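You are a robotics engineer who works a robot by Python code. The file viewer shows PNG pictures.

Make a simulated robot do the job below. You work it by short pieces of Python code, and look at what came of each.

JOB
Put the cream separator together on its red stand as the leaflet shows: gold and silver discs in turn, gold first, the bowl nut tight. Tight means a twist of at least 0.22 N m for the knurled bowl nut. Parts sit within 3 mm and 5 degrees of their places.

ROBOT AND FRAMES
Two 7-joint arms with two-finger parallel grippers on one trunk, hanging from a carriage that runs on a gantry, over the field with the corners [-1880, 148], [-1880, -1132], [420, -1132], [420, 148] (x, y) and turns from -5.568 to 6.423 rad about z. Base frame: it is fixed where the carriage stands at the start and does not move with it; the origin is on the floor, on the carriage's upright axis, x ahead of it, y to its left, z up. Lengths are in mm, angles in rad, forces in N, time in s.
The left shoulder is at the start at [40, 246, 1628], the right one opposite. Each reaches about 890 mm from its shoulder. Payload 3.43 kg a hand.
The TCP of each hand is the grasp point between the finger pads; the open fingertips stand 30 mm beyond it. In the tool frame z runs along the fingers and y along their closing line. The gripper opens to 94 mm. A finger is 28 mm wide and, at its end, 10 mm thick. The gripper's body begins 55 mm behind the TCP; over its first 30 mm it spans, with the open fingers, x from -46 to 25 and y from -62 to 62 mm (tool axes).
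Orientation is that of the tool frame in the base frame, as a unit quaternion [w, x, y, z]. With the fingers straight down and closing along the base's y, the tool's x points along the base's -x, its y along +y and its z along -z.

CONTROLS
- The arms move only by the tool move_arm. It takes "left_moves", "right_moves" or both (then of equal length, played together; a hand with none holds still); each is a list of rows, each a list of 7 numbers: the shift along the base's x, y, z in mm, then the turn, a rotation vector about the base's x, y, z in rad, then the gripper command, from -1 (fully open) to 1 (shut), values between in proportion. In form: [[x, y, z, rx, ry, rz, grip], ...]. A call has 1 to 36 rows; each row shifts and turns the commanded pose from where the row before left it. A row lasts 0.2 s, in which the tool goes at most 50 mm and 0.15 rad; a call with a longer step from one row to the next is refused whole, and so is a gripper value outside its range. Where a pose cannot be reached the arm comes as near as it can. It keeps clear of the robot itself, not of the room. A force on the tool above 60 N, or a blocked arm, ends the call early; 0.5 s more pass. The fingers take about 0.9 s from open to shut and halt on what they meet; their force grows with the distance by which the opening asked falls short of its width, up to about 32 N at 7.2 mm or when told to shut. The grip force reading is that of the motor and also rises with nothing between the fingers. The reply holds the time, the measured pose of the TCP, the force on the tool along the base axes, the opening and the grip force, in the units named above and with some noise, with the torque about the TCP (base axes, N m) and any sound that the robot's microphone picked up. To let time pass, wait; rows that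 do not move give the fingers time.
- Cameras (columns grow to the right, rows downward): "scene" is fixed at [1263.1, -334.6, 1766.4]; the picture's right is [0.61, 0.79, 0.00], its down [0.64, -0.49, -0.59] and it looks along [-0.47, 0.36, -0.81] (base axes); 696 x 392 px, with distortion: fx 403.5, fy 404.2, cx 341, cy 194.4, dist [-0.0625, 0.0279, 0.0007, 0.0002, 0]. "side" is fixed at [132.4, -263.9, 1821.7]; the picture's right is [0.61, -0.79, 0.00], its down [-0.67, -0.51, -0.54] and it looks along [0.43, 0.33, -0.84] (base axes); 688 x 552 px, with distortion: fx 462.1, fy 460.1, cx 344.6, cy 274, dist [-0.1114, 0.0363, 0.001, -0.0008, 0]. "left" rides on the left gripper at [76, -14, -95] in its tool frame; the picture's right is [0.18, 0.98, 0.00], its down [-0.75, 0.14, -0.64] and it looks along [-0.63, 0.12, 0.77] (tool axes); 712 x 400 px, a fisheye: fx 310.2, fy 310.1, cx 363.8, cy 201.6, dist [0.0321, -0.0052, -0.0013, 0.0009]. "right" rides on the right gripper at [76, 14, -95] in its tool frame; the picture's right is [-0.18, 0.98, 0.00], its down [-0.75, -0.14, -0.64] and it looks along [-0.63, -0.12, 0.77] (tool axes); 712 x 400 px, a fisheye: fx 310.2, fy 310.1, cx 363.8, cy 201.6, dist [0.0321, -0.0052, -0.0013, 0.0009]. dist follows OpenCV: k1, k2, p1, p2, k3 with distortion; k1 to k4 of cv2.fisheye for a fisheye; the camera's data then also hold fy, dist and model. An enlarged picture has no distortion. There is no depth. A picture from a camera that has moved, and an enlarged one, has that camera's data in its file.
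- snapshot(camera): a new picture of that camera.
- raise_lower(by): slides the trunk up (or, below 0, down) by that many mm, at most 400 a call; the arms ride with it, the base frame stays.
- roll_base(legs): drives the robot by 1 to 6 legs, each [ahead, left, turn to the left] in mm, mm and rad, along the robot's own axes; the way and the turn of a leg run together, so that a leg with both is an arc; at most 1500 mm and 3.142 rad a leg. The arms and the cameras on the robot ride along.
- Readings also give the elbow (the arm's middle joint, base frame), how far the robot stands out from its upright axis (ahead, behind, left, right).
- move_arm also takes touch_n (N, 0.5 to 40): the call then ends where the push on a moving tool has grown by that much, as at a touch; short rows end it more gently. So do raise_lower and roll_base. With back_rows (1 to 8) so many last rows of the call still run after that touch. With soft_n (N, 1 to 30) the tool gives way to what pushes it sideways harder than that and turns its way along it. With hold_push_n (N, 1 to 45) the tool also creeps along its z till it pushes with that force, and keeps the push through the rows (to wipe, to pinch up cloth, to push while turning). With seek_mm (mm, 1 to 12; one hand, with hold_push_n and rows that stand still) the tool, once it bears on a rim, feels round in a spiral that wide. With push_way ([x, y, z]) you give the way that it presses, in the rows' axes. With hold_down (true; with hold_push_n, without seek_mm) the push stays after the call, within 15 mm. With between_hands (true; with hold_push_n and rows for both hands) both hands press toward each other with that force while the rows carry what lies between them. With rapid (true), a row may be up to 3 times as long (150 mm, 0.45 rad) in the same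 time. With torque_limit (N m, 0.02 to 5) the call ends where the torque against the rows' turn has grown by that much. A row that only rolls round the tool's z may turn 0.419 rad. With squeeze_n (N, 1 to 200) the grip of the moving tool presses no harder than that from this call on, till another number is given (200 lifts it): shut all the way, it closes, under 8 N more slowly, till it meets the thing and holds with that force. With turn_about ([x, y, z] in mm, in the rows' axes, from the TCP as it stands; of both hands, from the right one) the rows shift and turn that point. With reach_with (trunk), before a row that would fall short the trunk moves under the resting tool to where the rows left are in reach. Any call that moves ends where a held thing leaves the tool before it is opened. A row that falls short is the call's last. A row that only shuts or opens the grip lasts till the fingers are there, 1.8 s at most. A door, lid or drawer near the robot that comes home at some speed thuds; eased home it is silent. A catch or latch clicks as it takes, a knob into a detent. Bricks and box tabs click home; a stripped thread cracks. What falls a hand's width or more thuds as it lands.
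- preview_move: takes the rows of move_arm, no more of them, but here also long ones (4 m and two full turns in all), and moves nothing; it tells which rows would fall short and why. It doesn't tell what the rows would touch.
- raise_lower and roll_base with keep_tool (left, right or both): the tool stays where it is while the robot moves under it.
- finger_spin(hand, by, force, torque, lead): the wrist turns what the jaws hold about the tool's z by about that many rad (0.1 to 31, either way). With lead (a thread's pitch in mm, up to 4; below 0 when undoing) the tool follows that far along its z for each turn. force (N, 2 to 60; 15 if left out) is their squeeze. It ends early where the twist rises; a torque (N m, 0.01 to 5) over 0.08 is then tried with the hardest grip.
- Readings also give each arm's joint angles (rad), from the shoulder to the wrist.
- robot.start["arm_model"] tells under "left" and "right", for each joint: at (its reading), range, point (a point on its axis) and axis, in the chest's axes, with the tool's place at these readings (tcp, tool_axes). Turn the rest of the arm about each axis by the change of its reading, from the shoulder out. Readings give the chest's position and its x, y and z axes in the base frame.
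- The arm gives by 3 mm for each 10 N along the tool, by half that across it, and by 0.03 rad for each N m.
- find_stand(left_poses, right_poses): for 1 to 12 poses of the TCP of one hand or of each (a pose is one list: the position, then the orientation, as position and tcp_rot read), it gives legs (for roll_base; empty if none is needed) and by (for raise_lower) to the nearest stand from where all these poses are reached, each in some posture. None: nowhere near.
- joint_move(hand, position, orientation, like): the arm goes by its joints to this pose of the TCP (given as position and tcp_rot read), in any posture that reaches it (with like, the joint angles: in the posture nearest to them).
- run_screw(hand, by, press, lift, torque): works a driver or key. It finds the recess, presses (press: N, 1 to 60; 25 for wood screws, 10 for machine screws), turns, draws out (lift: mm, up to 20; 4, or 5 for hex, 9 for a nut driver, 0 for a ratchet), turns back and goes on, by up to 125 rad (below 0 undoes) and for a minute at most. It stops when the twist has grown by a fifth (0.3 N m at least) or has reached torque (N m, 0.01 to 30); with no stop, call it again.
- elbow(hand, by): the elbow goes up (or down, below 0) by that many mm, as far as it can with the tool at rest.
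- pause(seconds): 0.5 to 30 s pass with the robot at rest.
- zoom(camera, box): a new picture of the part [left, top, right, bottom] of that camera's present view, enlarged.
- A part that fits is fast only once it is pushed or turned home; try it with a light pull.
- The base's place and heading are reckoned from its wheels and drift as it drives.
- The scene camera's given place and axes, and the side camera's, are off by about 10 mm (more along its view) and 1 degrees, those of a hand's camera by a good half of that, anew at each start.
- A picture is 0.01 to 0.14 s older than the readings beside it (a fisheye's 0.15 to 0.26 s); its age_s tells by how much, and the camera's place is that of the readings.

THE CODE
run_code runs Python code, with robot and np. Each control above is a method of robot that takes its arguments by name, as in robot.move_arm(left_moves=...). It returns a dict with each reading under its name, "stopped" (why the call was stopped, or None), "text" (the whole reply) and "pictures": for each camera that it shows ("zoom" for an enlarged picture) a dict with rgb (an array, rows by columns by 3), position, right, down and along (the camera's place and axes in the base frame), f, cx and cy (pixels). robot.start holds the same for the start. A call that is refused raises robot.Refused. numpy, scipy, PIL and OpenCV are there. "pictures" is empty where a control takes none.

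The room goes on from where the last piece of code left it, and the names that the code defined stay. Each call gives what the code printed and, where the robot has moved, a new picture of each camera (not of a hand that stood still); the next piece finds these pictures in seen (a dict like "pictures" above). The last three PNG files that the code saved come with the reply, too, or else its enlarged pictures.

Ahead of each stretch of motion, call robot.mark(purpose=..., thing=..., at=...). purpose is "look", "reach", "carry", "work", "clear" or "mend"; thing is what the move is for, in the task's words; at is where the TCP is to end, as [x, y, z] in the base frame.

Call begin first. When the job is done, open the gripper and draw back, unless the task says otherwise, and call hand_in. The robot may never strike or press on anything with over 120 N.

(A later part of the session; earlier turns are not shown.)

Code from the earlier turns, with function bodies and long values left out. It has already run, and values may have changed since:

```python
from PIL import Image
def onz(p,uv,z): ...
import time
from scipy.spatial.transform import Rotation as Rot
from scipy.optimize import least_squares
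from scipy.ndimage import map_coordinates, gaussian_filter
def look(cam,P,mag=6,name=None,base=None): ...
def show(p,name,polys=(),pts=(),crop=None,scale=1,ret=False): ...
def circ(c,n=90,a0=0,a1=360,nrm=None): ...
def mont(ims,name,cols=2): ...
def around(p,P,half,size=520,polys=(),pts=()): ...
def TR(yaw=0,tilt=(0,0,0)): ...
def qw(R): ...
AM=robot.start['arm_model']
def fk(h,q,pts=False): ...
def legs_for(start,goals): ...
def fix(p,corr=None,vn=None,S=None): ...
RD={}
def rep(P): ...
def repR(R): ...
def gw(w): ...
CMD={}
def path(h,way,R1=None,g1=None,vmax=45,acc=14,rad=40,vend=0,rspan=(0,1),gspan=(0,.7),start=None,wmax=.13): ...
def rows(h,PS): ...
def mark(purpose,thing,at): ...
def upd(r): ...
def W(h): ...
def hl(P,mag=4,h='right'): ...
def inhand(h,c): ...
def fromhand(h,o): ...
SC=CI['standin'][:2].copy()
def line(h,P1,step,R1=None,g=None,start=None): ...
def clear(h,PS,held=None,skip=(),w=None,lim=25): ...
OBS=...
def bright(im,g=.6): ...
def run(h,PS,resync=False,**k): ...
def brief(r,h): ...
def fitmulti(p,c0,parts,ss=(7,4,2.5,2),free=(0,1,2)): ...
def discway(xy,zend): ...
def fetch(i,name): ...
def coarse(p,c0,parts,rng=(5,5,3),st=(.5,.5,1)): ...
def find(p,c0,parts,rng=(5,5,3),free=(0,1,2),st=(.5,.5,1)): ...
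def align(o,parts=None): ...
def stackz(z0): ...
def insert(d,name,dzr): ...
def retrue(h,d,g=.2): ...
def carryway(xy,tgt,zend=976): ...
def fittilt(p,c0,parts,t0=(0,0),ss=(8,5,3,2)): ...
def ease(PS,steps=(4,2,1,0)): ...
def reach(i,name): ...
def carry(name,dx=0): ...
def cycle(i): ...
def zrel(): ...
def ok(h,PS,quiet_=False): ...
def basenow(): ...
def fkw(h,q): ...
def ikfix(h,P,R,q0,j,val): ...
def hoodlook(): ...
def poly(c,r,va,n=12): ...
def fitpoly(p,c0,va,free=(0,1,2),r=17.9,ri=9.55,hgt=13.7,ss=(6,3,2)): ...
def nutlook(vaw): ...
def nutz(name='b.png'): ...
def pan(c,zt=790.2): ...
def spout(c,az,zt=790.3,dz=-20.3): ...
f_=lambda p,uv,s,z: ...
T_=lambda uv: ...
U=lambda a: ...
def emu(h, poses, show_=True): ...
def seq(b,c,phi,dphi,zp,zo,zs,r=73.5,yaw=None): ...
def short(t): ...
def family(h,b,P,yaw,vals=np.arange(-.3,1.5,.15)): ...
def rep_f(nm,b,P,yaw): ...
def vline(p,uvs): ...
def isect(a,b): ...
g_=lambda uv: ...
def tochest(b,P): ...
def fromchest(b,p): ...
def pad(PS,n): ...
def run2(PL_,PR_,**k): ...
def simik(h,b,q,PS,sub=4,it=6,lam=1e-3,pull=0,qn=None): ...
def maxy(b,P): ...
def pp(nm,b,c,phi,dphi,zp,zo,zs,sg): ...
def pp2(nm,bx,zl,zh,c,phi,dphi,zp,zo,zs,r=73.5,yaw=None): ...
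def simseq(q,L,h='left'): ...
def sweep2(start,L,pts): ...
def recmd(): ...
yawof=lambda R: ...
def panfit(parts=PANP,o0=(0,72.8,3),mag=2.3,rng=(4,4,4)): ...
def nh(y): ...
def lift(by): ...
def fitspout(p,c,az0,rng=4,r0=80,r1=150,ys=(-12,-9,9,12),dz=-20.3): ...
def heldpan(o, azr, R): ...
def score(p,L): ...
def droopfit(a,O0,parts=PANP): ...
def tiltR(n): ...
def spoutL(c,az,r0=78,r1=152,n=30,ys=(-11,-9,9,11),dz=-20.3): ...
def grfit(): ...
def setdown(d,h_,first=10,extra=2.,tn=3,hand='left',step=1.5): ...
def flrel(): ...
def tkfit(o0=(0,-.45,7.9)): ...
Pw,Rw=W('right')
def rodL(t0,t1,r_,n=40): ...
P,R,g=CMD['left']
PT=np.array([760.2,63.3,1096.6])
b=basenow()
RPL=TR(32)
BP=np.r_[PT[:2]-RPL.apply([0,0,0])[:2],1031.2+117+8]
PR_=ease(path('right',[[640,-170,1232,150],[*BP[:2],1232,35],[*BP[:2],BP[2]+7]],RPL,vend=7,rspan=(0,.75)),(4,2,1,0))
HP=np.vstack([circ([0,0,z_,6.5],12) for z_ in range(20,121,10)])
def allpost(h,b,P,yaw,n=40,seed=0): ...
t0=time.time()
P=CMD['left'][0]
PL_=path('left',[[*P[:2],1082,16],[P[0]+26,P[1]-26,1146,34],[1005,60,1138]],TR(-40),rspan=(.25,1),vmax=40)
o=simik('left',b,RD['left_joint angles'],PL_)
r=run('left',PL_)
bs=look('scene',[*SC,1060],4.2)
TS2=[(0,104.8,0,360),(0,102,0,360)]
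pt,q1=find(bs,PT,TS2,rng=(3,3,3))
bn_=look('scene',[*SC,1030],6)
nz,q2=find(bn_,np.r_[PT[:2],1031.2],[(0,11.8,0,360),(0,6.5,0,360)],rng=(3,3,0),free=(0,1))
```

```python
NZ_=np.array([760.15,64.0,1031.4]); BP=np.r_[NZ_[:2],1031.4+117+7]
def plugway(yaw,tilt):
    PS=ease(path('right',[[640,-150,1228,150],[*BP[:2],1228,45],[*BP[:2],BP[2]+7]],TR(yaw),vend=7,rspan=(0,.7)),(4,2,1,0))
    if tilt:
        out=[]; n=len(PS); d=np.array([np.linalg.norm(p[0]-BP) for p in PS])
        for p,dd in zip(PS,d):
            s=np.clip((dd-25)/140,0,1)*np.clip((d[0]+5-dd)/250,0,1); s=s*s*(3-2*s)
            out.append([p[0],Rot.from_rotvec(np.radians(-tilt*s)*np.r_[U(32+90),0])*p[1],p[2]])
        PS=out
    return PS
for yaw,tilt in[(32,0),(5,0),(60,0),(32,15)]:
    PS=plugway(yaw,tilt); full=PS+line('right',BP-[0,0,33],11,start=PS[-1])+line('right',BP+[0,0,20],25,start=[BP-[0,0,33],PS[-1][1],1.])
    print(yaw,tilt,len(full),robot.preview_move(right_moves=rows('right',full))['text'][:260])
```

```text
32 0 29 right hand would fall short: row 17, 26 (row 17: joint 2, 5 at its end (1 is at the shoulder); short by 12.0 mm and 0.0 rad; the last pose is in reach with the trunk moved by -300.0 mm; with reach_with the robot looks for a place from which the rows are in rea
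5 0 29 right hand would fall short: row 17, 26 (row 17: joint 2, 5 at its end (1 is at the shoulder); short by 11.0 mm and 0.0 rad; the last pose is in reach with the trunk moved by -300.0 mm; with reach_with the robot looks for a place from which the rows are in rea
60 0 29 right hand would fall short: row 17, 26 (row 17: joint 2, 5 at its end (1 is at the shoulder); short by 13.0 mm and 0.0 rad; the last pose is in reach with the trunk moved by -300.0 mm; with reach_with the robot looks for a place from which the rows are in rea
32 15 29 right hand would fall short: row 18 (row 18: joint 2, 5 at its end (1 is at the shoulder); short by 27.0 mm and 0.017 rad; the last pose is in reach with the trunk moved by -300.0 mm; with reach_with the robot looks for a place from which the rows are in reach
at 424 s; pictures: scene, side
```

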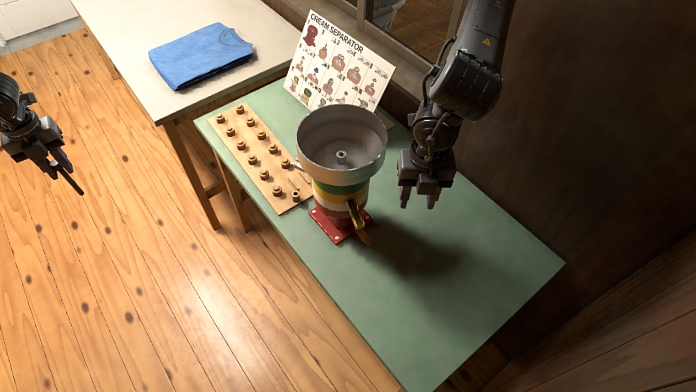

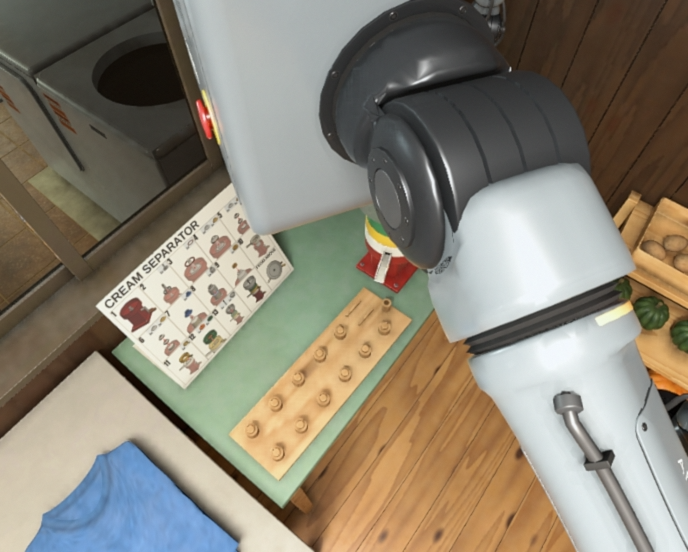

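```python
mk=lambda P,R:[float(v) for v in np.r_[rep(P),qw(repR(R))]]
for yaw in(32,-10):
    for zs in([1155],[1122],[1122,1155,1228]):
        print(yaw,zs,robot.find_stand(right_poses=[mk([*BP[:2],z_],TR(yaw)) for z_ in zs])['text'][:200])
b=basenow(); qd=np.array([0.17,-0.32,-1.09,1.3,0.05,-1.66,-.03])
def TT(yaw,tilt,az=32): return Rot.from_rotvec(np.radians(-tilt)*np.r_[U(az+90),0])*TR(yaw)
print(TT(32,20).apply([0,0,1]))
way=[[np.r_[BP[:2],1122],TR(32)],[np.r_[BP[:2],1155],TR(32)],[np.r_[BP[:2]-12*U(32),1195],TT(32,5)],[np.r_[BP[:2]-70*U(40),1222],TT(32,15)],[np.array([640,-90,1220.]),TT(32,20)],[np.array([590,-190,1195.]),TT(20,20)]]
o=simik('right',b,qd,way,sub=8)
for p,x in zip(way,o): print(p[0].round(),'tip',(p[0]+p[1].apply([0,0,117])).round(),'el',x[1].round(),x[0].round(2),'err %.0f'%x[2])
q0=np.array(RD['right_joint angles'])
for k in(4,5):
    print('joint path to',way[k][0])
    for s in np.linspace(0,1,7):
        q=q0*(1-s)+o[k][0]*s; p,Rt,J=fk('right',q,True); print('  ',fromchest(b,p).round(),'tip',fromchest(b,p+Rt[:,2]*117).round(),'el',fromchest(b,J[3][0]).round(),Rt[:,2].round(2))
```

```text
32 [1155] legs: [[-26.2, 44.4, 0.0]]
by: 0.0
32 [1122] legs: [[-13.1, 22.4, 0.0]]
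by: -100.0
32 [1122, 1155, 1228] legs: [[-13.1, 22.4, 0.0]]
by: -100.0
-10 [1155] legs: [[-26.2, 44.4, 0.0]]
by: 0.0
-10 [1122] legs: [[-13.1, 22.4, 0.0]]
by: -100.0
-10 [1122, 1155, 1228] legs: [[-46.1, 77.6, 0.0]]
by: 0.0
[ 0.29  0.18 -0.94]
[ 760.   64. 1122.] tip [ 760.   64. 1005.] el [ 453. -129. 1315.] [ 0.17 -0.32 -1.09  1.29  0.05 -1.65 -0.03] err 0
[ 760.   64. 1155.] tip [ 760.   64. 1038.] el [ 455. -129. 1316.] [ 0.17 -0.32 -1.09  1.37  0.05 -1.74 -0.03] err 0
[ 750.   58. 1195.] tip [ 759.   63. 1078.] el [ 438. -142. 1306.] [ 0.14 -0.26 -1.1   1.58  0.05 -1.79 -0.03] err 0
[ 707.   19. 1222.] tip [ 732.   35. 1109.] el [ 372. -184. 1285.] [ 0.03 -0.05 -1.09  1.94  0.05 -1.74 -0.05] err 0
[ 640.  -90. 1220.] tip [ 674.  -69. 1110.] el [ 245. -192. 1291.] [-0.3   0.15 -0.78  2.28  0.05 -1.63 -0.39] err 0
[ 590. -190. 1195.] tip [ 624. -169. 1085.] el [ 208.  -76. 1332.] [-0.62 -0.13 -0.31  2.37  0.17 -1.58 -0.9 ] err 0
joint path to [ 640.  -90. 1220.]
   [ 446. -485. 1103.] tip [ 448. -484.  986.] el [ 187. -494. 1499.] [ 0.    0.01 -1.  ]
   [ 509. -404. 1075.] tip [ 530. -403.  960.] el [ 193. -465. 1441.] [ 0.15  0.09 -0.98]
   [ 563. -324. 1076.] tip [ 598. -324.  964.] el [ 200. -425. 1390.] [ 0.26  0.15 -0.95]
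   [ 603. -252. 1097.] tip [ 647. -253.  988.] el [ 209. -375. 1349.] [ 0.33  0.18 -0.93]
   [ 628. -191. 1131.] tip [ 674. -191. 1023.] el [ 218. -318. 1318.] [ 0.33  0.2  -0.92]
   [ 640. -138. 1172.] tip [ 681. -131. 1063.] el [ 231. -256. 1298.] [ 0.27  0.23 -0.93]
   [ 640.  -90. 1220.] tip [ 674.  -69. 1110.] el [ 245. -192. 1291.] [ 0.16  0.3  -0.94]
joint path to [ 590. -190. 1195.]
   [ 446. -485. 1103.] tip [ 448. -484.  986.] el [ 187. -494. 1499.] [ 0.    0.01 -1.  ]
   [ 527. -391. 1081.] tip [ 555. -387.  967.] el [ 189. -454. 1429.] [ 0.18  0.15 -0.97]
   [ 588. -314. 1093.] tip [ 635. -311.  986.] el [ 188. -395. 1373.] [ 0.33  0.23 -0.92]
   [ 624. -264. 1122.] tip [ 679. -265. 1019.] el [ 186. -322. 1333.] [ 0.41  0.23 -0.88]
   [ 633. -235. 1152.] tip [ 686. -239. 1048.] el [ 187. -241. 1313.] [ 0.4   0.21 -0.89]
   [ 619. -215. 1175.] tip [ 662. -212. 1067.] el [ 193. -157. 1313.] [ 0.31  0.21 -0.93]
   [ 590. -190. 1195.] tip [ 624. -169. 1085.] el [ 208.  -76. 1332.] [ 0.16  0.3  -0.94]
at 424 s; pictures: scene, side
```

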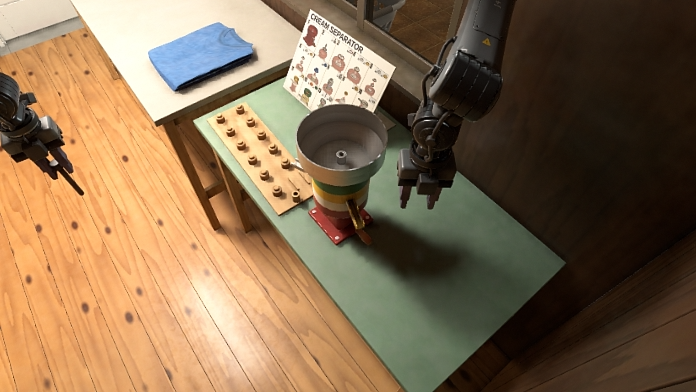

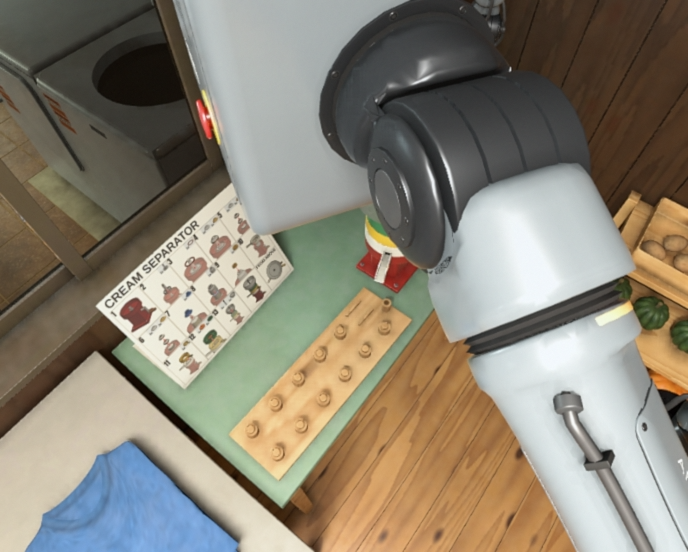

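```python
PJ=np.array([690,-200,1195.]); RJ=TT(12,14,az=15)
o=simik('right',b,qd,[[np.r_[BP[:2],1155],TR(32)],[np.r_[BP[:2]-12*U(60),1200],TT(32,5)],[np.array([735,-20,1226.]),TT(28,12)],[PJ,RJ]],sub=10)
for x in o: print(x[0].round(2),x[1].round(),round(x[2]))
qj=o[-1][0].copy()
# centre the swivel: wrist straight (joint 5 near 0)
lo_,hi_=np.array(AM['right']['range']).T; Rb=Rot.from_euler('z',b[2],degrees=True); Pc=tochest(b,PJ); Rc=(Rb.inv()*RJ).as_matrix()
def res(q): p,Rt=fk('right',q); return np.r_[(Pc-p)/100,Rot.from_matrix(Rc@Rt.T).as_rotvec()*3,q[4]*.1]
qj=least_squares(res,qj).x; print('target',qj.round(2))
for s in np.linspace(0,1,7):
    q=q0*(1-s)+qj*s; p,Rt,J=fk('right',q,True); tp=fromchest(b,p+Rt[:,2]*117); print('  ',fromchest(b,p).round(),'tip',tp.round(),'to axis',round(np.linalg.norm(tp[:2]-SC)),'el',fromchest(b,J[3][0]).round(),Rt[:,2].round(2))
def plugway2(start):
    PS=ease(path('right',[[742,-25,1230,70],[*BP[:2],1218,40],[*BP[:2],BP[2]+7]],TR(32),vend=7,vmax=36,rspan=(.35,.9),start=start),(4,2,1,0)); return PS
PS=plugway2([PJ,RJ,1.]); o=simik('right',b,qj,PS)
for p,x in zip(PS,o): print(p[0].round(),'tip',(p[0]+p[1].apply([0,0,117])).round(),x[0].round(2),'err %.0f'%x[2])
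```

```text
[ 0.17 -0.32 -1.09  1.37  0.05 -1.74 -0.03] [ 455. -129. 1316.] 0
[ 0.15 -0.27 -1.09  1.58  0.05 -1.8  -0.04] [ 440. -142. 1307.] 0
[ 0.05 -0.1  -0.96  1.89  0.05 -1.8  -0.11] [ 388. -175. 1288.] 0
[-0.19  0.04 -0.52  2.11  0.12 -1.7  -0.35] [ 297. -190. 1283.] 0
target [-0.2   0.01 -0.48  2.11  0.   -1.7  -0.29]
   [ 446. -485. 1103.] tip [ 448. -484.  986.] to axis 630 el [ 187. -494. 1499.] [ 0.    0.01 -1.  ]
   [ 530. -426. 1083.] tip [ 554. -430.  969.] to axis 534 el [ 198. -464. 1436.] [ 0.19  0.08 -0.98]
   [ 599. -372. 1089.] tip [ 640. -382.  980.] to axis 460 el [ 212. -421. 1382.] [ 0.34  0.1  -0.94]
   [ 649. -326. 1110.] tip [ 696. -341. 1004.] to axis 409 el [ 230. -369. 1337.] [ 0.41  0.09 -0.91]
   [ 678. -285. 1136.] tip [ 724. -303. 1030.] to axis 367 el [ 250. -309. 1305.] [ 0.41  0.07 -0.91]
   [ 690. -245. 1164.] tip [ 727. -256. 1054.] to axis 320 el [ 272. -245. 1287.] [ 0.32  0.09 -0.94]
   [ 690. -200. 1195.] tip [ 717. -193. 1081.] to axis 259 el [ 297. -179. 1283.] [ 0.17  0.17 -0.97]
[ 692. -192. 1197.] tip [ 720. -185. 1083.] [-0.19  0.02 -0.5   2.11  0.   -1.7  -0.26] err 0
[ 698. -173. 1200.] tip [ 725. -166. 1087.] [-0.16  0.04 -0.57  2.1   0.   -1.71 -0.19] err 0
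[ 707. -144. 1206.] tip [ 734. -137. 1093.] [-0.11  0.05 -0.68  2.08  0.01 -1.72 -0.08] err 0
[ 716. -112. 1213.] tip [ 743. -105. 1099.] [-0.04  0.04 -0.78  2.04  0.01 -1.74  0.02] err 0
[ 725.  -81. 1219.] tip [ 751.  -73. 1105.] [ 0.02  0.01 -0.87  1.99  0.01 -1.77  0.09] err 0
[ 735.  -48. 1224.] tip [ 755.  -42. 1109.] [ 0.07 -0.06 -0.93  1.92 -0.   -1.82  0.1 ] err 0
[ 743.  -16. 1226.] tip [ 758.  -11. 1110.] [ 0.11 -0.15 -0.97  1.82 -0.02 -1.87  0.09] err 0
[ 750.   17. 1224.] tip [ 759.   20. 1108.] [ 0.14 -0.23 -1.01  1.7  -0.04 -1.89  0.07] err 0
[ 756.   45. 1217.] tip [ 759.   47. 1100.] [ 0.16 -0.3  -1.04  1.58 -0.05 -1.89  0.05] err 0
[ 759.   61. 1199.] tip [ 760.   61. 1082.] [ 0.17 -0.34 -1.05  1.48 -0.06 -1.85  0.05] err 0
[ 760.   64. 1175.] tip [ 760.   64. 1058.] [ 0.17 -0.33 -1.06  1.42 -0.06 -1.79  0.05] err 0
[ 760.   64. 1162.] tip [ 760.   64. 1045.] [ 0.17 -0.33 -1.06  1.39 -0.06 -1.76  0.05] err 0
[ 760.   64. 1158.] tip [ 760.   64. 1041.] [ 0.17 -0.33 -1.06  1.38 -0.06 -1.75  0.05] err 0
[ 760.   64. 1156.] tip [ 760.   64. 1039.] [ 0.17 -0.33 -1.06  1.38 -0.06 -1.74  0.05] err 0
[ 760.   64. 1155.] tip [ 760.   64. 1038.] [ 0.17 -0.33 -1.06  1.37 -0.06 -1.74  0.05] err 0
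[ 760.   64. 1155.] tip [ 760.   64. 1038.] [ 0.17 -0.33 -1.06  1.37 -0.06 -1.74  0.05] err 0
at 424 s; pictures: none, as the robot has not moved
```

```python
YP=-40; RJ=TT(-30,14,az=20)
Rc=(Rb.inv()*RJ).as_matrix(); qj=least_squares(res,qj+[0,0,0,0,0,0,-.7]).x; print('target',qj.round(2))
for s in np.linspace(0,1,5):
    q=q0*(1-s)+qj*s; p,Rt,J=fk('right',q,True); tp=fromchest(b,p+Rt[:,2]*117); print('  ',fromchest(b,p).round(),'tip',tp.round(),'to axis',round(np.linalg.norm(tp[:2]-SC)),Rt[:,2].round(2))
def plugway3(start):
    PS=ease(path('right',[[732,-30,1230,70],[*(BP[:2]-10*U(45)),1216,40],[*BP[:2],BP[2]+16,10],[*BP[:2],BP[2]+7]],TR(YP),vend=7,vmax=36,rspan=(.5,.95),start=start),(4,2,1,0)); return PS
PS=plugway3([PJ,RJ,1.]); o=simik('right',b,qj,PS)
for p,x in zip(PS,o): print(p[0].round(),'tip',(p[0]+p[1].apply([0,0,117])).round(),x[0].round(2),'err %.0f'%x[2])
```

```text
target [-0.21 -0.02 -0.45  2.11 -0.   -1.7   0.41]
   [ 446. -485. 1103.] tip [ 448. -484.  986.] to axis 630 [ 0.    0.01 -1.  ]
   [ 569. -397. 1084.] tip [ 603. -404.  972.] to axis 492 [ 0.28  0.1  -0.96]
   [ 652. -325. 1111.] tip [ 699. -340. 1005.] to axis 408 [ 0.42  0.09 -0.9 ]
   [ 687. -266. 1151.] tip [ 729. -280. 1042.] to axis 345 [ 0.37  0.08 -0.93]
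   [ 690. -200. 1195.] tip [ 717. -190. 1081.] to axis 257 [ 0.15  0.19 -0.97]
[ 692. -192. 1197.] tip [ 718. -183. 1083.] [-0.2  -0.01 -0.48  2.11  0.   -1.71  0.44] err 0
[ 697. -173. 1200.] tip [ 723. -164. 1087.] [-0.18  0.01 -0.55  2.1   0.   -1.71  0.51] err 0
[ 704. -144. 1207.] tip [ 731. -134. 1093.] [-0.13  0.03 -0.65  2.08  0.01 -1.73  0.62] err 0
[ 712. -112. 1213.] tip [ 738. -102. 1100.] [-0.07  0.03 -0.76  2.06  0.01 -1.74  0.73] err 0
[ 720.  -80. 1219.] tip [ 746.  -70. 1106.] [-0.01  0.01 -0.86  2.02  0.02 -1.76  0.82] err 0
[ 728.  -48. 1224.] tip [ 754.  -38. 1110.] [ 0.04 -0.02 -0.94  1.97  0.03 -1.77  0.91] err 0
[ 736.  -15. 1225.] tip [ 757.   -8. 1111.] [ 0.1  -0.09 -1.02  1.88  0.05 -1.81  1.  ] err 0
[ 743.   17. 1222.] tip [ 758.   22. 1106.] [ 0.15 -0.17 -1.08  1.75  0.07 -1.85  1.09] err 0
[ 751.   46. 1213.] tip [ 758.   48. 1096.] [ 0.18 -0.26 -1.11  1.61  0.1  -1.86  1.15] err 0
[ 756.   60. 1197.] tip [ 759.   60. 1080.] [ 0.19 -0.3  -1.12  1.51  0.11 -1.84  1.17] err 0
[ 759.   63. 1175.] tip [ 759.   63. 1058.] [ 0.19 -0.32 -1.11  1.42  0.12 -1.79  1.18] err 0
[ 760.   64. 1162.] tip [ 760.   64. 1045.] [ 0.18 -0.32 -1.11  1.39  0.12 -1.76  1.18] err 0
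[ 760.   64. 1158.] tip [ 760.   64. 1041.] [ 0.18 -0.32 -1.11  1.38  0.12 -1.75  1.17] err 0
[ 760.   64. 1156.] tip [ 760.   64. 1039.] [ 0.18 -0.32 -1.11  1.37  0.12 -1.74  1.17] err 0
[ 760.   64. 1155.] tip [ 760.   64. 1038.] [ 0.18 -0.32 -1.11  1.37  0.12 -1.74  1.17] err 0
[ 760.   64. 1155.] tip [ 760.   64. 1038.] [ 0.18 -0.32 -1.11  1.37  0.12 -1.74  1.17] err 0
at 424 s; pictures: none, as the robot has not moved
```

```python
Roff=CMD['right'][1].inv()*W('right')[1]; print(Roff.as_rotvec()*57.3)
mark('carry','plug',BP-[0,0,32])
r=upd(robot.joint_move(hand='right',position=[float(v) for v in rep(PJ)],orientation=[float(v) for v in qw(repR(RJ*Roff))],like=[float(v) for v in qj])); brief(r,'right'); print(r['right_elbow'],r['left_elbow'],r['chest position'])
CMD['right']=[PJ.copy(),RJ,1.]; Pw,Rw=W('right'); print(Pw-PJ,(RJ.inv()*Rw).as_rotvec()*57.3)
PS=plugway3(None); clear('right',PS,held=HP,w=23,lim=25)
full=PS+line('right',BP-[0,0,34],12,start=PS[-1])+line('right',BP+[0,0,20],27,start=[BP-[0,0,34],PS[-1][1],1.]); print(robot.preview_move(right_moves=rows('right',full))['text'])
```

```text
[-0.68 -0.45  0.34]
Traceback (most recent call last):
  File "code177", line 3, in <module>
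    r=upd(robot.joint_move(hand='right',position=[float(v) for v in rep(PJ)],orientation=[float(v) for v in qw(repR(RJ*Roff))],like=[float(v) for v in qj])); brief(r,'right'); print(r['right_elbow'],r['left_elbow'],r['chest position'])
          ~~~~~~~~~~~~~~~~^^^^^^^^^^^^^^^^^^^^^^^^^^^^^^^^^^^^^^^^^^^^^^^^^^^^^^^^^^^^^^^^^^^^^^^^^^^^^^^^^^^^^^^^^^^^^^^^^^^^^^^^^^^^^^^^^^^^^^^^^^^^^^^^^
Refused: it found no way there; nothing moved
at 424 s; pictures: scene, side
```

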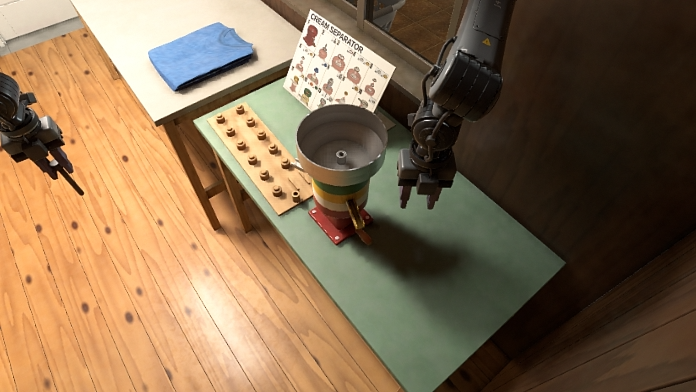

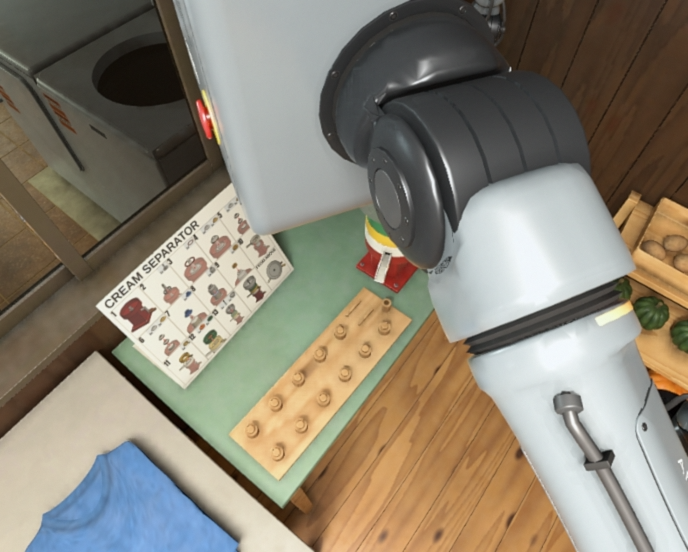

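```python
CMD['right']=[np.array([446.4,-486.3,1102.5]),TR(-6.98),1.]; b=basenow(); print(b,RD['stands out'],RD['left_elbow'])
def emuPS(h,bb,PS):
    out=[[fromchest(b,tochest(bb,P)),Rot.from_euler('z',b[2]-bb[2],degrees=True)*R,g] for P,R,g in PS]; return robot.preview_move(**{h+'_moves':rows(h,out)})['text']
def plugway(start,yaw):
    return ease(path('right',[[650,-100,1228,150],[*BP[:2],1228,45],[*BP[:2],BP[2]+7]],TR(yaw),vend=7,rspan=(0,.7),start=start),(4,2,1,0))
for dy in(40,60,80,100):
    bb=(b[0],b[1]+dy,b[2],b[3]); st=[CMD['right'][0]+[0,dy,0],CMD['right'][1],1.]
    for yaw in(0,):
        PS=plugway(st,yaw); full=PS+line('right',BP-[0,0,34],12,start=PS[-1])+line('right',BP+[0,0,20],27,start=[BP-[0,0,34],PS[-1][1],1.])
        print(dy,yaw,tochest(bb,BP).round(),emuPS('right',bb,full)[:120])
    print('   ',[x for x in allpost('right',bb,BP-[0,0,30],0,n=16) if x[1][2]>1380][:3])
```

```text
(419.9, 22.7, np.float64(-30.938207890916107), 1621.0) [549.0, 94.0, 553.0, 640.0] [884.7, 302.3, 1496.3]
40 0 [ 291.  176. -466.] every row is in reach
    [(0.05, array([ 629., -179., 1464.]), array([ 1.06, -0.36, -1.81,  1.14, -1.32, -0.41,  2.54]))]
60 0 [ 301.  159. -466.] every row is in reach
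    [(0.01, array([ 601., -172., 1420.]), array([ 0.88, -0.27, -1.55,  1.14, -1.46, -0.69,  2.39])), (0.03, array([ 607., -175., 1428.]), array([ 0.92, -0.27, -1.6 ,  1.15, -1.43, -0.63,  2.42]))]
80 0 [ 312.  142. -466.] every row is in reach
    [(0.01, array([ 599., -171., 1421.]), array([ 0.9 , -0.22, -1.55,  1.19, -1.46, -0.67,  2.39])), (0.11, array([ 620., -177., 1454.]), array([ 1.04, -0.24, -1.74,  1.23, -1.35, -0.47,  2.49]))]
100 0 [ 322.  125. -466.] every row is in reach
    []
at 424 s; pictures: scene, side
```

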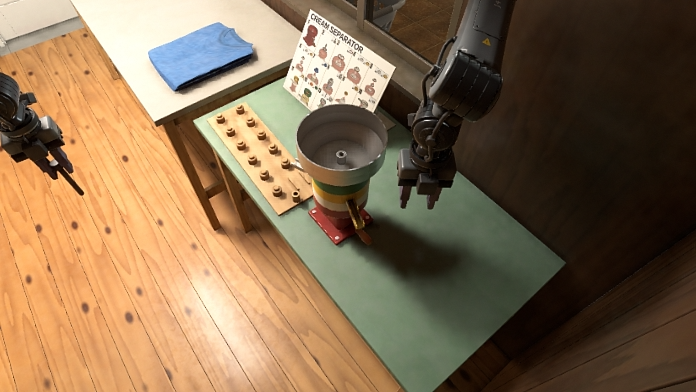

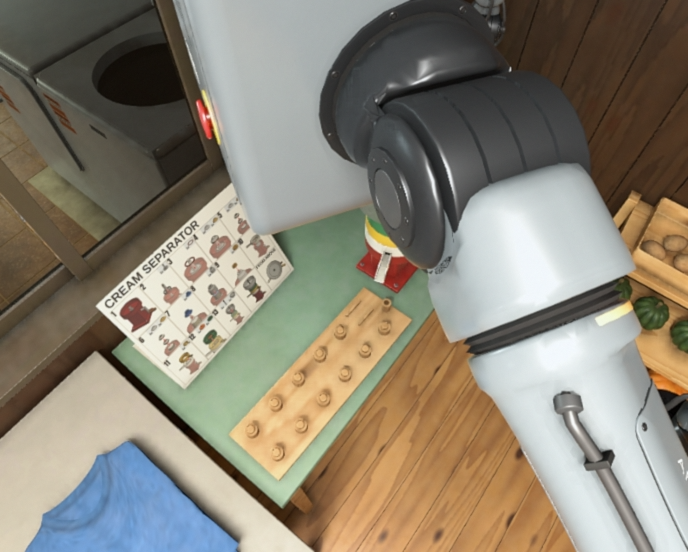

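```python
st1=(RD['robot x, y, heading'][0],RD['robot x, y, heading'][1],np.degrees(RD['robot x, y, heading'][2])); LG=legs_for(st1,[(st1[0]-2,st1[1]+70,st1[2])]); print(st1,LG)
old={h:W(h)[0] for h in CMD}
r=upd(robot.roll_base(legs=LG)); brief(r,'right'); print(r['robot x, y, heading'],r['left_elbow'],r['left_position'])
st2=r['robot x, y, heading']; dyaw=np.degrees(st2[2])-st1[2]
for h in CMD:
    d=CMD[h][0]-[st1[0],st1[1],0]; Rz_=Rot.from_euler('z',dyaw,degrees=True); CMD[h]=[Rz_.apply(d)+[st2[0],st2[1],0],Rz_*CMD[h][1],CMD[h][2]]; print(h,CMD[h][0],W(h)[0])
PS=plugway(None,0); clear('right',PS,held=HP,w=23,lim=25)
full=PS+line('right',BP-[0,0,34],12,start=PS[-1])+line('right',BP+[0,0,20],27,start=[BP-[0,0,34],PS[-1][1],1.]); print(len(PS),robot.preview_move(right_moves=rows('right',full))['text'])
```

```text
(419.3, 22.6, np.float64(-30.939720937064457)) [[-37.70493677844557, 59.01133571216147, 0.0]]
t 426.0 stop  | P [ 445.7 -415.2 1101.9] yaw -7.3 F [0.3, 0.2, 0.6] T [0.03, -0.02, -0.03] w 22.4 17.0 q [ 0.    1.26 -0.62  1.88 -1.05 -0.47  1.44]
    ['stops so far: 1']
[417.9, 91.4, -0.538] [884.7, 369.1, 1495.6] [1002.8, 129.8, 1137.5]
right [ 446.02 -417.44 1102.5 ] [ 445.71 -415.17 1101.87]
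left [1003.52  129.97 1138.  ] [1003.16  129.93 1137.4 ]
clearance {('held', 'tankon'): (10.3, 12), ('held', 'nozon'): (3.9, 20)}
22 every row is in reach
at 426 s; pictures: scene, right, left, side
```

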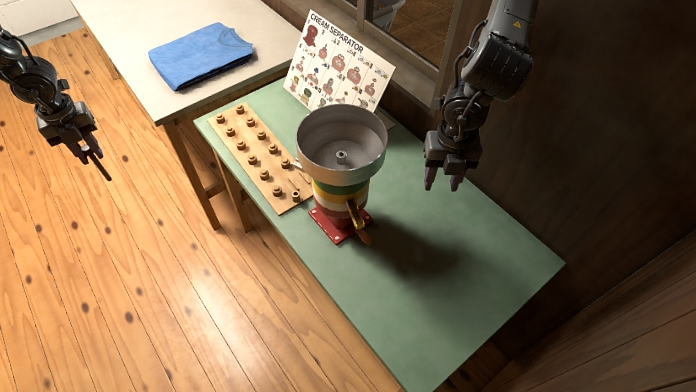

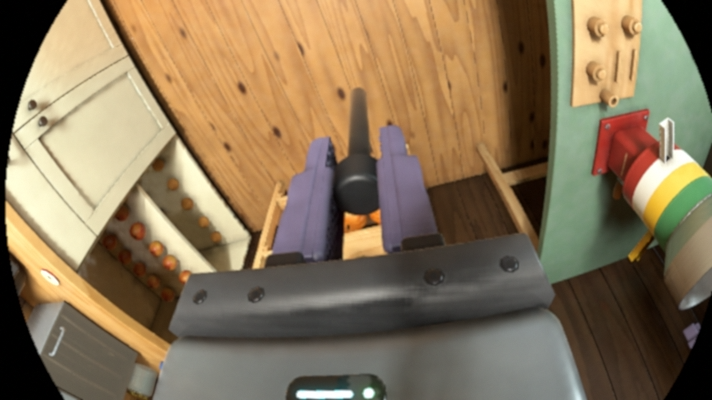

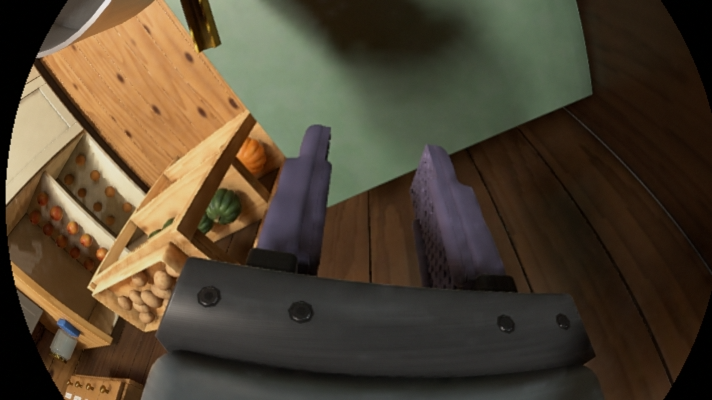

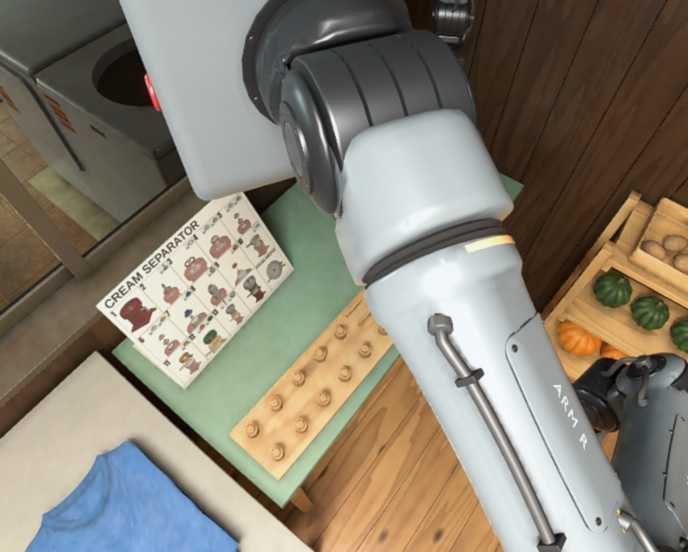

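```python
CMD['right'][0]=np.array([445.8,-416.2,1102.2]); BP=np.r_[NZ_[:2],1031.4+117+10]
PS=ease(path('right',[[645,-100,1234,150],[*BP[:2],1234,45],[*BP[:2],BP[2]+7]],TR(0),vend=7,rspan=(0,.7)),(4,2,1,0)); clear('right',PS,held=HP,w=23,lim=25); assert ok('right',PS)
mark('carry','plug',BP-[0,0,35]); r=run('right',PS); print(r['right_elbow'],r['chest position']); assert not r['stopped']
a=hl(fromhand('right',[0,0,110]),6); bs=look('scene',[*SC,1070],6)
mont([bright(show(a,None,[circ([*NZ_,11.8],40),circ([*NZ_,6.5],30)],scale=1.35,ret=True)),bright(around(bs,[*SC,1055],45,961,[circ([*NZ_,11.8],40),circ([*NZ_,6.5],30)]))],'a.png')
```

```text
clearance {('held', 'tankon'): (16.3, 12), ('held', 'nozon'): (6.9, 20)}
err [-0.83  2.5  -0.94] [ 0.64 -0.31 -0.42] t 430.6 stop  | P [ 759.3   66.5 1157.5] yaw -0.4 F [-0.5, -0.3, -0.1] T [0.0, 0.02, 0.0] w 22.4 17.1 q [ 1.28 -0.3  -1.94  1.35 -1.23 -0.21  2.7 ]
    ['stops so far: 1']
[646.3, -180.6, 1518.3] [418.8, 91.5, 1620.3]
crop scene (234, 109, 459, 334) 4.28
at 431 s; pictures: scene, right, side, a.png
```

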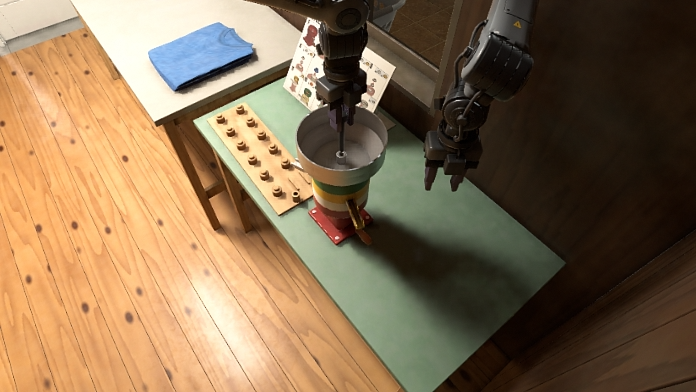

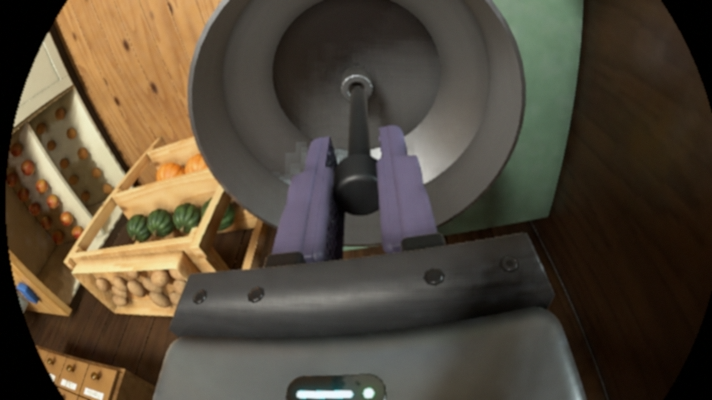

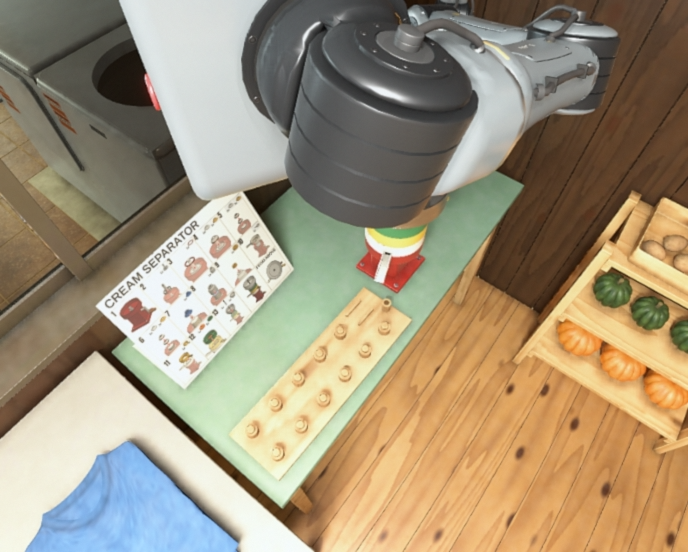

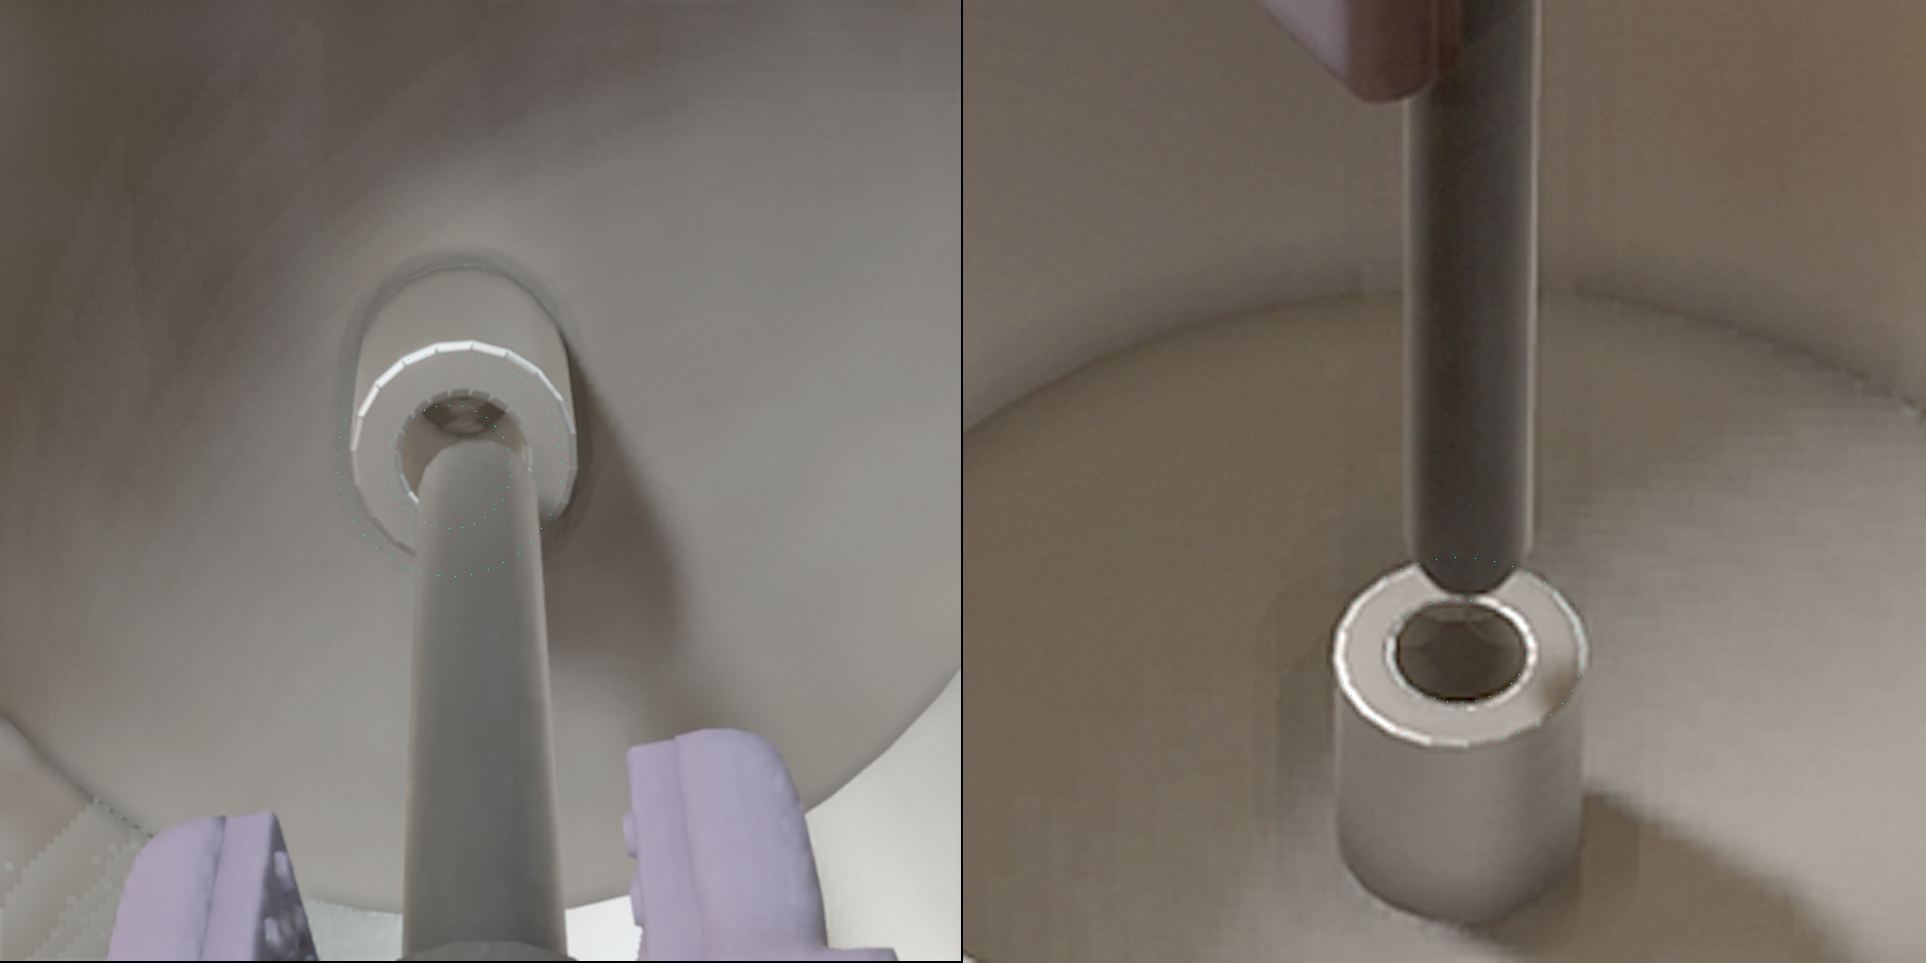

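```python
def rodmid(p,rows_,x0,half):
    g=gaussian_filter(p['rgb'].astype(float),(2,.8,0)); out=[]
    for v in rows_:
        d=np.linalg.norm(np.gradient(g[v],axis=0),axis=1); xc=int(x0(v)); hw=half(v); e=[]
        for s in(-1,1):
            i0=int(xc+s*hw); w=np.arange(i0-6,i0+7); k=w[np.argmax(d[w])]; ww=np.arange(k-2,k+3); e.append((ww*d[ww]**2).sum()/(d[ww]**2).sum())
        out.append([np.mean(e),v,e[1]-e[0]])
    return np.array(out)
m1=rodmid(a,range(420,690,10),lambda v:(478+(v*1.35-550)*.017)/1.35,lambda v:(62+(v*1.35-550)*.05)/1.35)
m2=rodmid(bs,range(140,232,4),lambda v:234+(508+(550-(v-109)*4.28)*.008)/4.28,lambda v:15)
nh_,q1=find(a,NZ_,[(0,11.8,80,280),(0,6.9,90,270)],rng=(4,4,0),free=(0,1)); ns_,q2=find(bs,NZ_,[(0,11.8,-160,90),(0,6.9,-160,90)],rng=(2,2,0),free=(0,1)); print(nh_,q1,ns_,q2)
A_=[];bv=[];Nn=[]
for p,m,nc in((a,m1,nh_),(bs,m2,ns_)):
    k=np.polyfit(m[:,1],m[:,0],1); print('line rms',np.std(m[:,0]-np.polyval(k,m[:,1])).round(2),'widths',m[[0,-1],2].round(1))
    q=fix(p); r1,r2=[onz(q,np.array([np.polyval(k,v),v]),900.)-q['position'] for v in(m[0,1],m[-1,1])]; n=np.cross(r1,r2); n/=np.linalg.norm(n)
    A_.append(n[:2]); bv.append(n@(q['position']-nc)); Nn.append(n); print(' normal',n.round(3),'offset',round(bv[-1],2))
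d=np.linalg.solve(np.array(A_),np.array(bv)); ax=np.cross(*Nn); ax/=ax[2]; print('axis - nozzle at its top',d,'lean',np.degrees(ax[:2]))
Pw,Rw=W('right'); t0_,t1_=fromhand('right',[0,.45,14]),fromhand('right',[1.7,-.9,110]); u=(t1_-t0_)/(t1_-t0_)[2]
a2=hl(fromhand('right',[0,0,110]),2); n2,q3=find(a2,nh_,[(0,11.8,80,280),(-25.3,72,60,300),(65.3,102,75,130),(65.3,102,230,285)],rng=(3,3,3),st=(1,1,1)); print('tank by hand cam',n2,q3,'in hand',inhand('right',n2))
print('by in-hand model',(t1_+u*(n2[2]-t1_[2]))[:2]-n2[:2],'lean',np.degrees(u[:2]))
```

```text
[ 759.31   65.76 1031.4 ] 0.6583333333333333 [ 760.04   63.89 1031.4 ] 0.7
line rms 1.2 widths [ 87.6 120.2]
 normal [-0.19 -0.98 -0.01] offset -1.52
line rms 0.48 widths [27.4 26.9]
 normal [-0.61 -0.79 -0.  ] offset -1.3
axis - nozzle at its top [0.17 1.51] lean [ 0.1  -0.34]
tank by hand cam [ 759.46   65.66 1031.95] 0.7708333333333334 in hand [  0.53  -2.25 125.49]
by in-hand model [-1.43  1.14] lean [0.7  0.16]
at 431 s; pictures: 992_zoom.png
```

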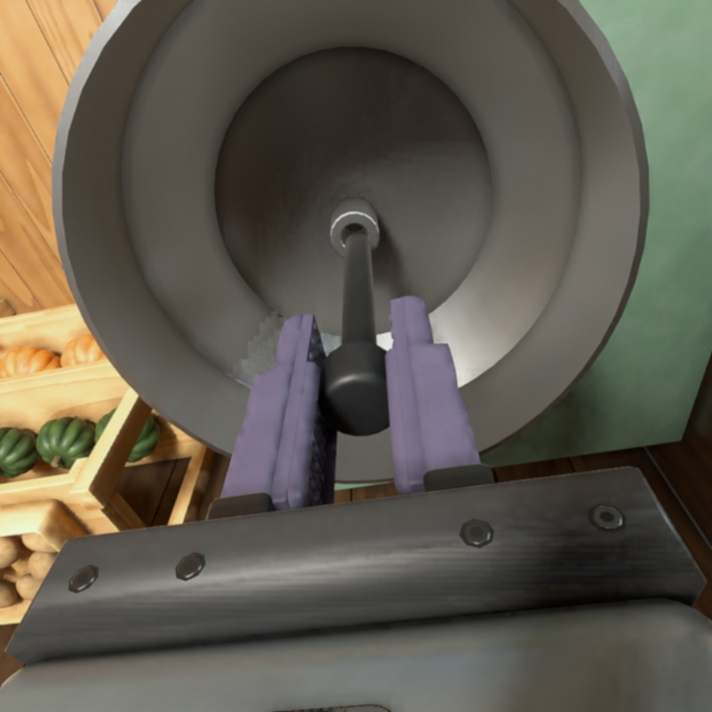

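```python
P0,R1,g=CMD['right']; P1=P0+[.9,-1.5,0]
PS=[[P1-[0,0,1.5],R1,g],[P1-[0,0,4],R1,g]]; PS+=line('right',P1-[0,0,28],3,start=PS[-1]); PS+=line('right',P1-[0,0,37],1.5,start=PS[-1]); assert ok('right',PS)
z0=W('right')[0][2]; r=run('right',PS,touch_n=5); print('went down',z0-W('right')[0][2])
if r['stopped']: CMD['right']=[np.r_[P1[:2],(W('right')[0][2]+r['right_position'][2])/2+.6],R1,g]
a=hl(fromhand('right',[0,0,90]),6); bs=look('scene',[*SC,1070],6)
mont([bright(show(a,None,[],scale=1.35,ret=True)),bright(around(bs,[*SC,1055],45,961,[circ([*NZ_,11.8],40)]))],'a.png')
```

```text
err [-0.63  1.6   0.04] [ 0.73 -0.39 -0.53] t 434.1 stop  | P [ 760.4   64.1 1121.4] yaw -0.5 F [-0.2, -1.2, 0.4] T [-0.04, -0.01, -0.01] w 22.4 16.5 q [ 1.18 -0.3  -1.95  1.25 -1.2  -0.27  2.61]
    ['stops so far: 1']
went down 36.02103524968243
crop scene (234, 109, 459, 334) 4.28
at 434 s; pictures: scene, right, side, a.png
```

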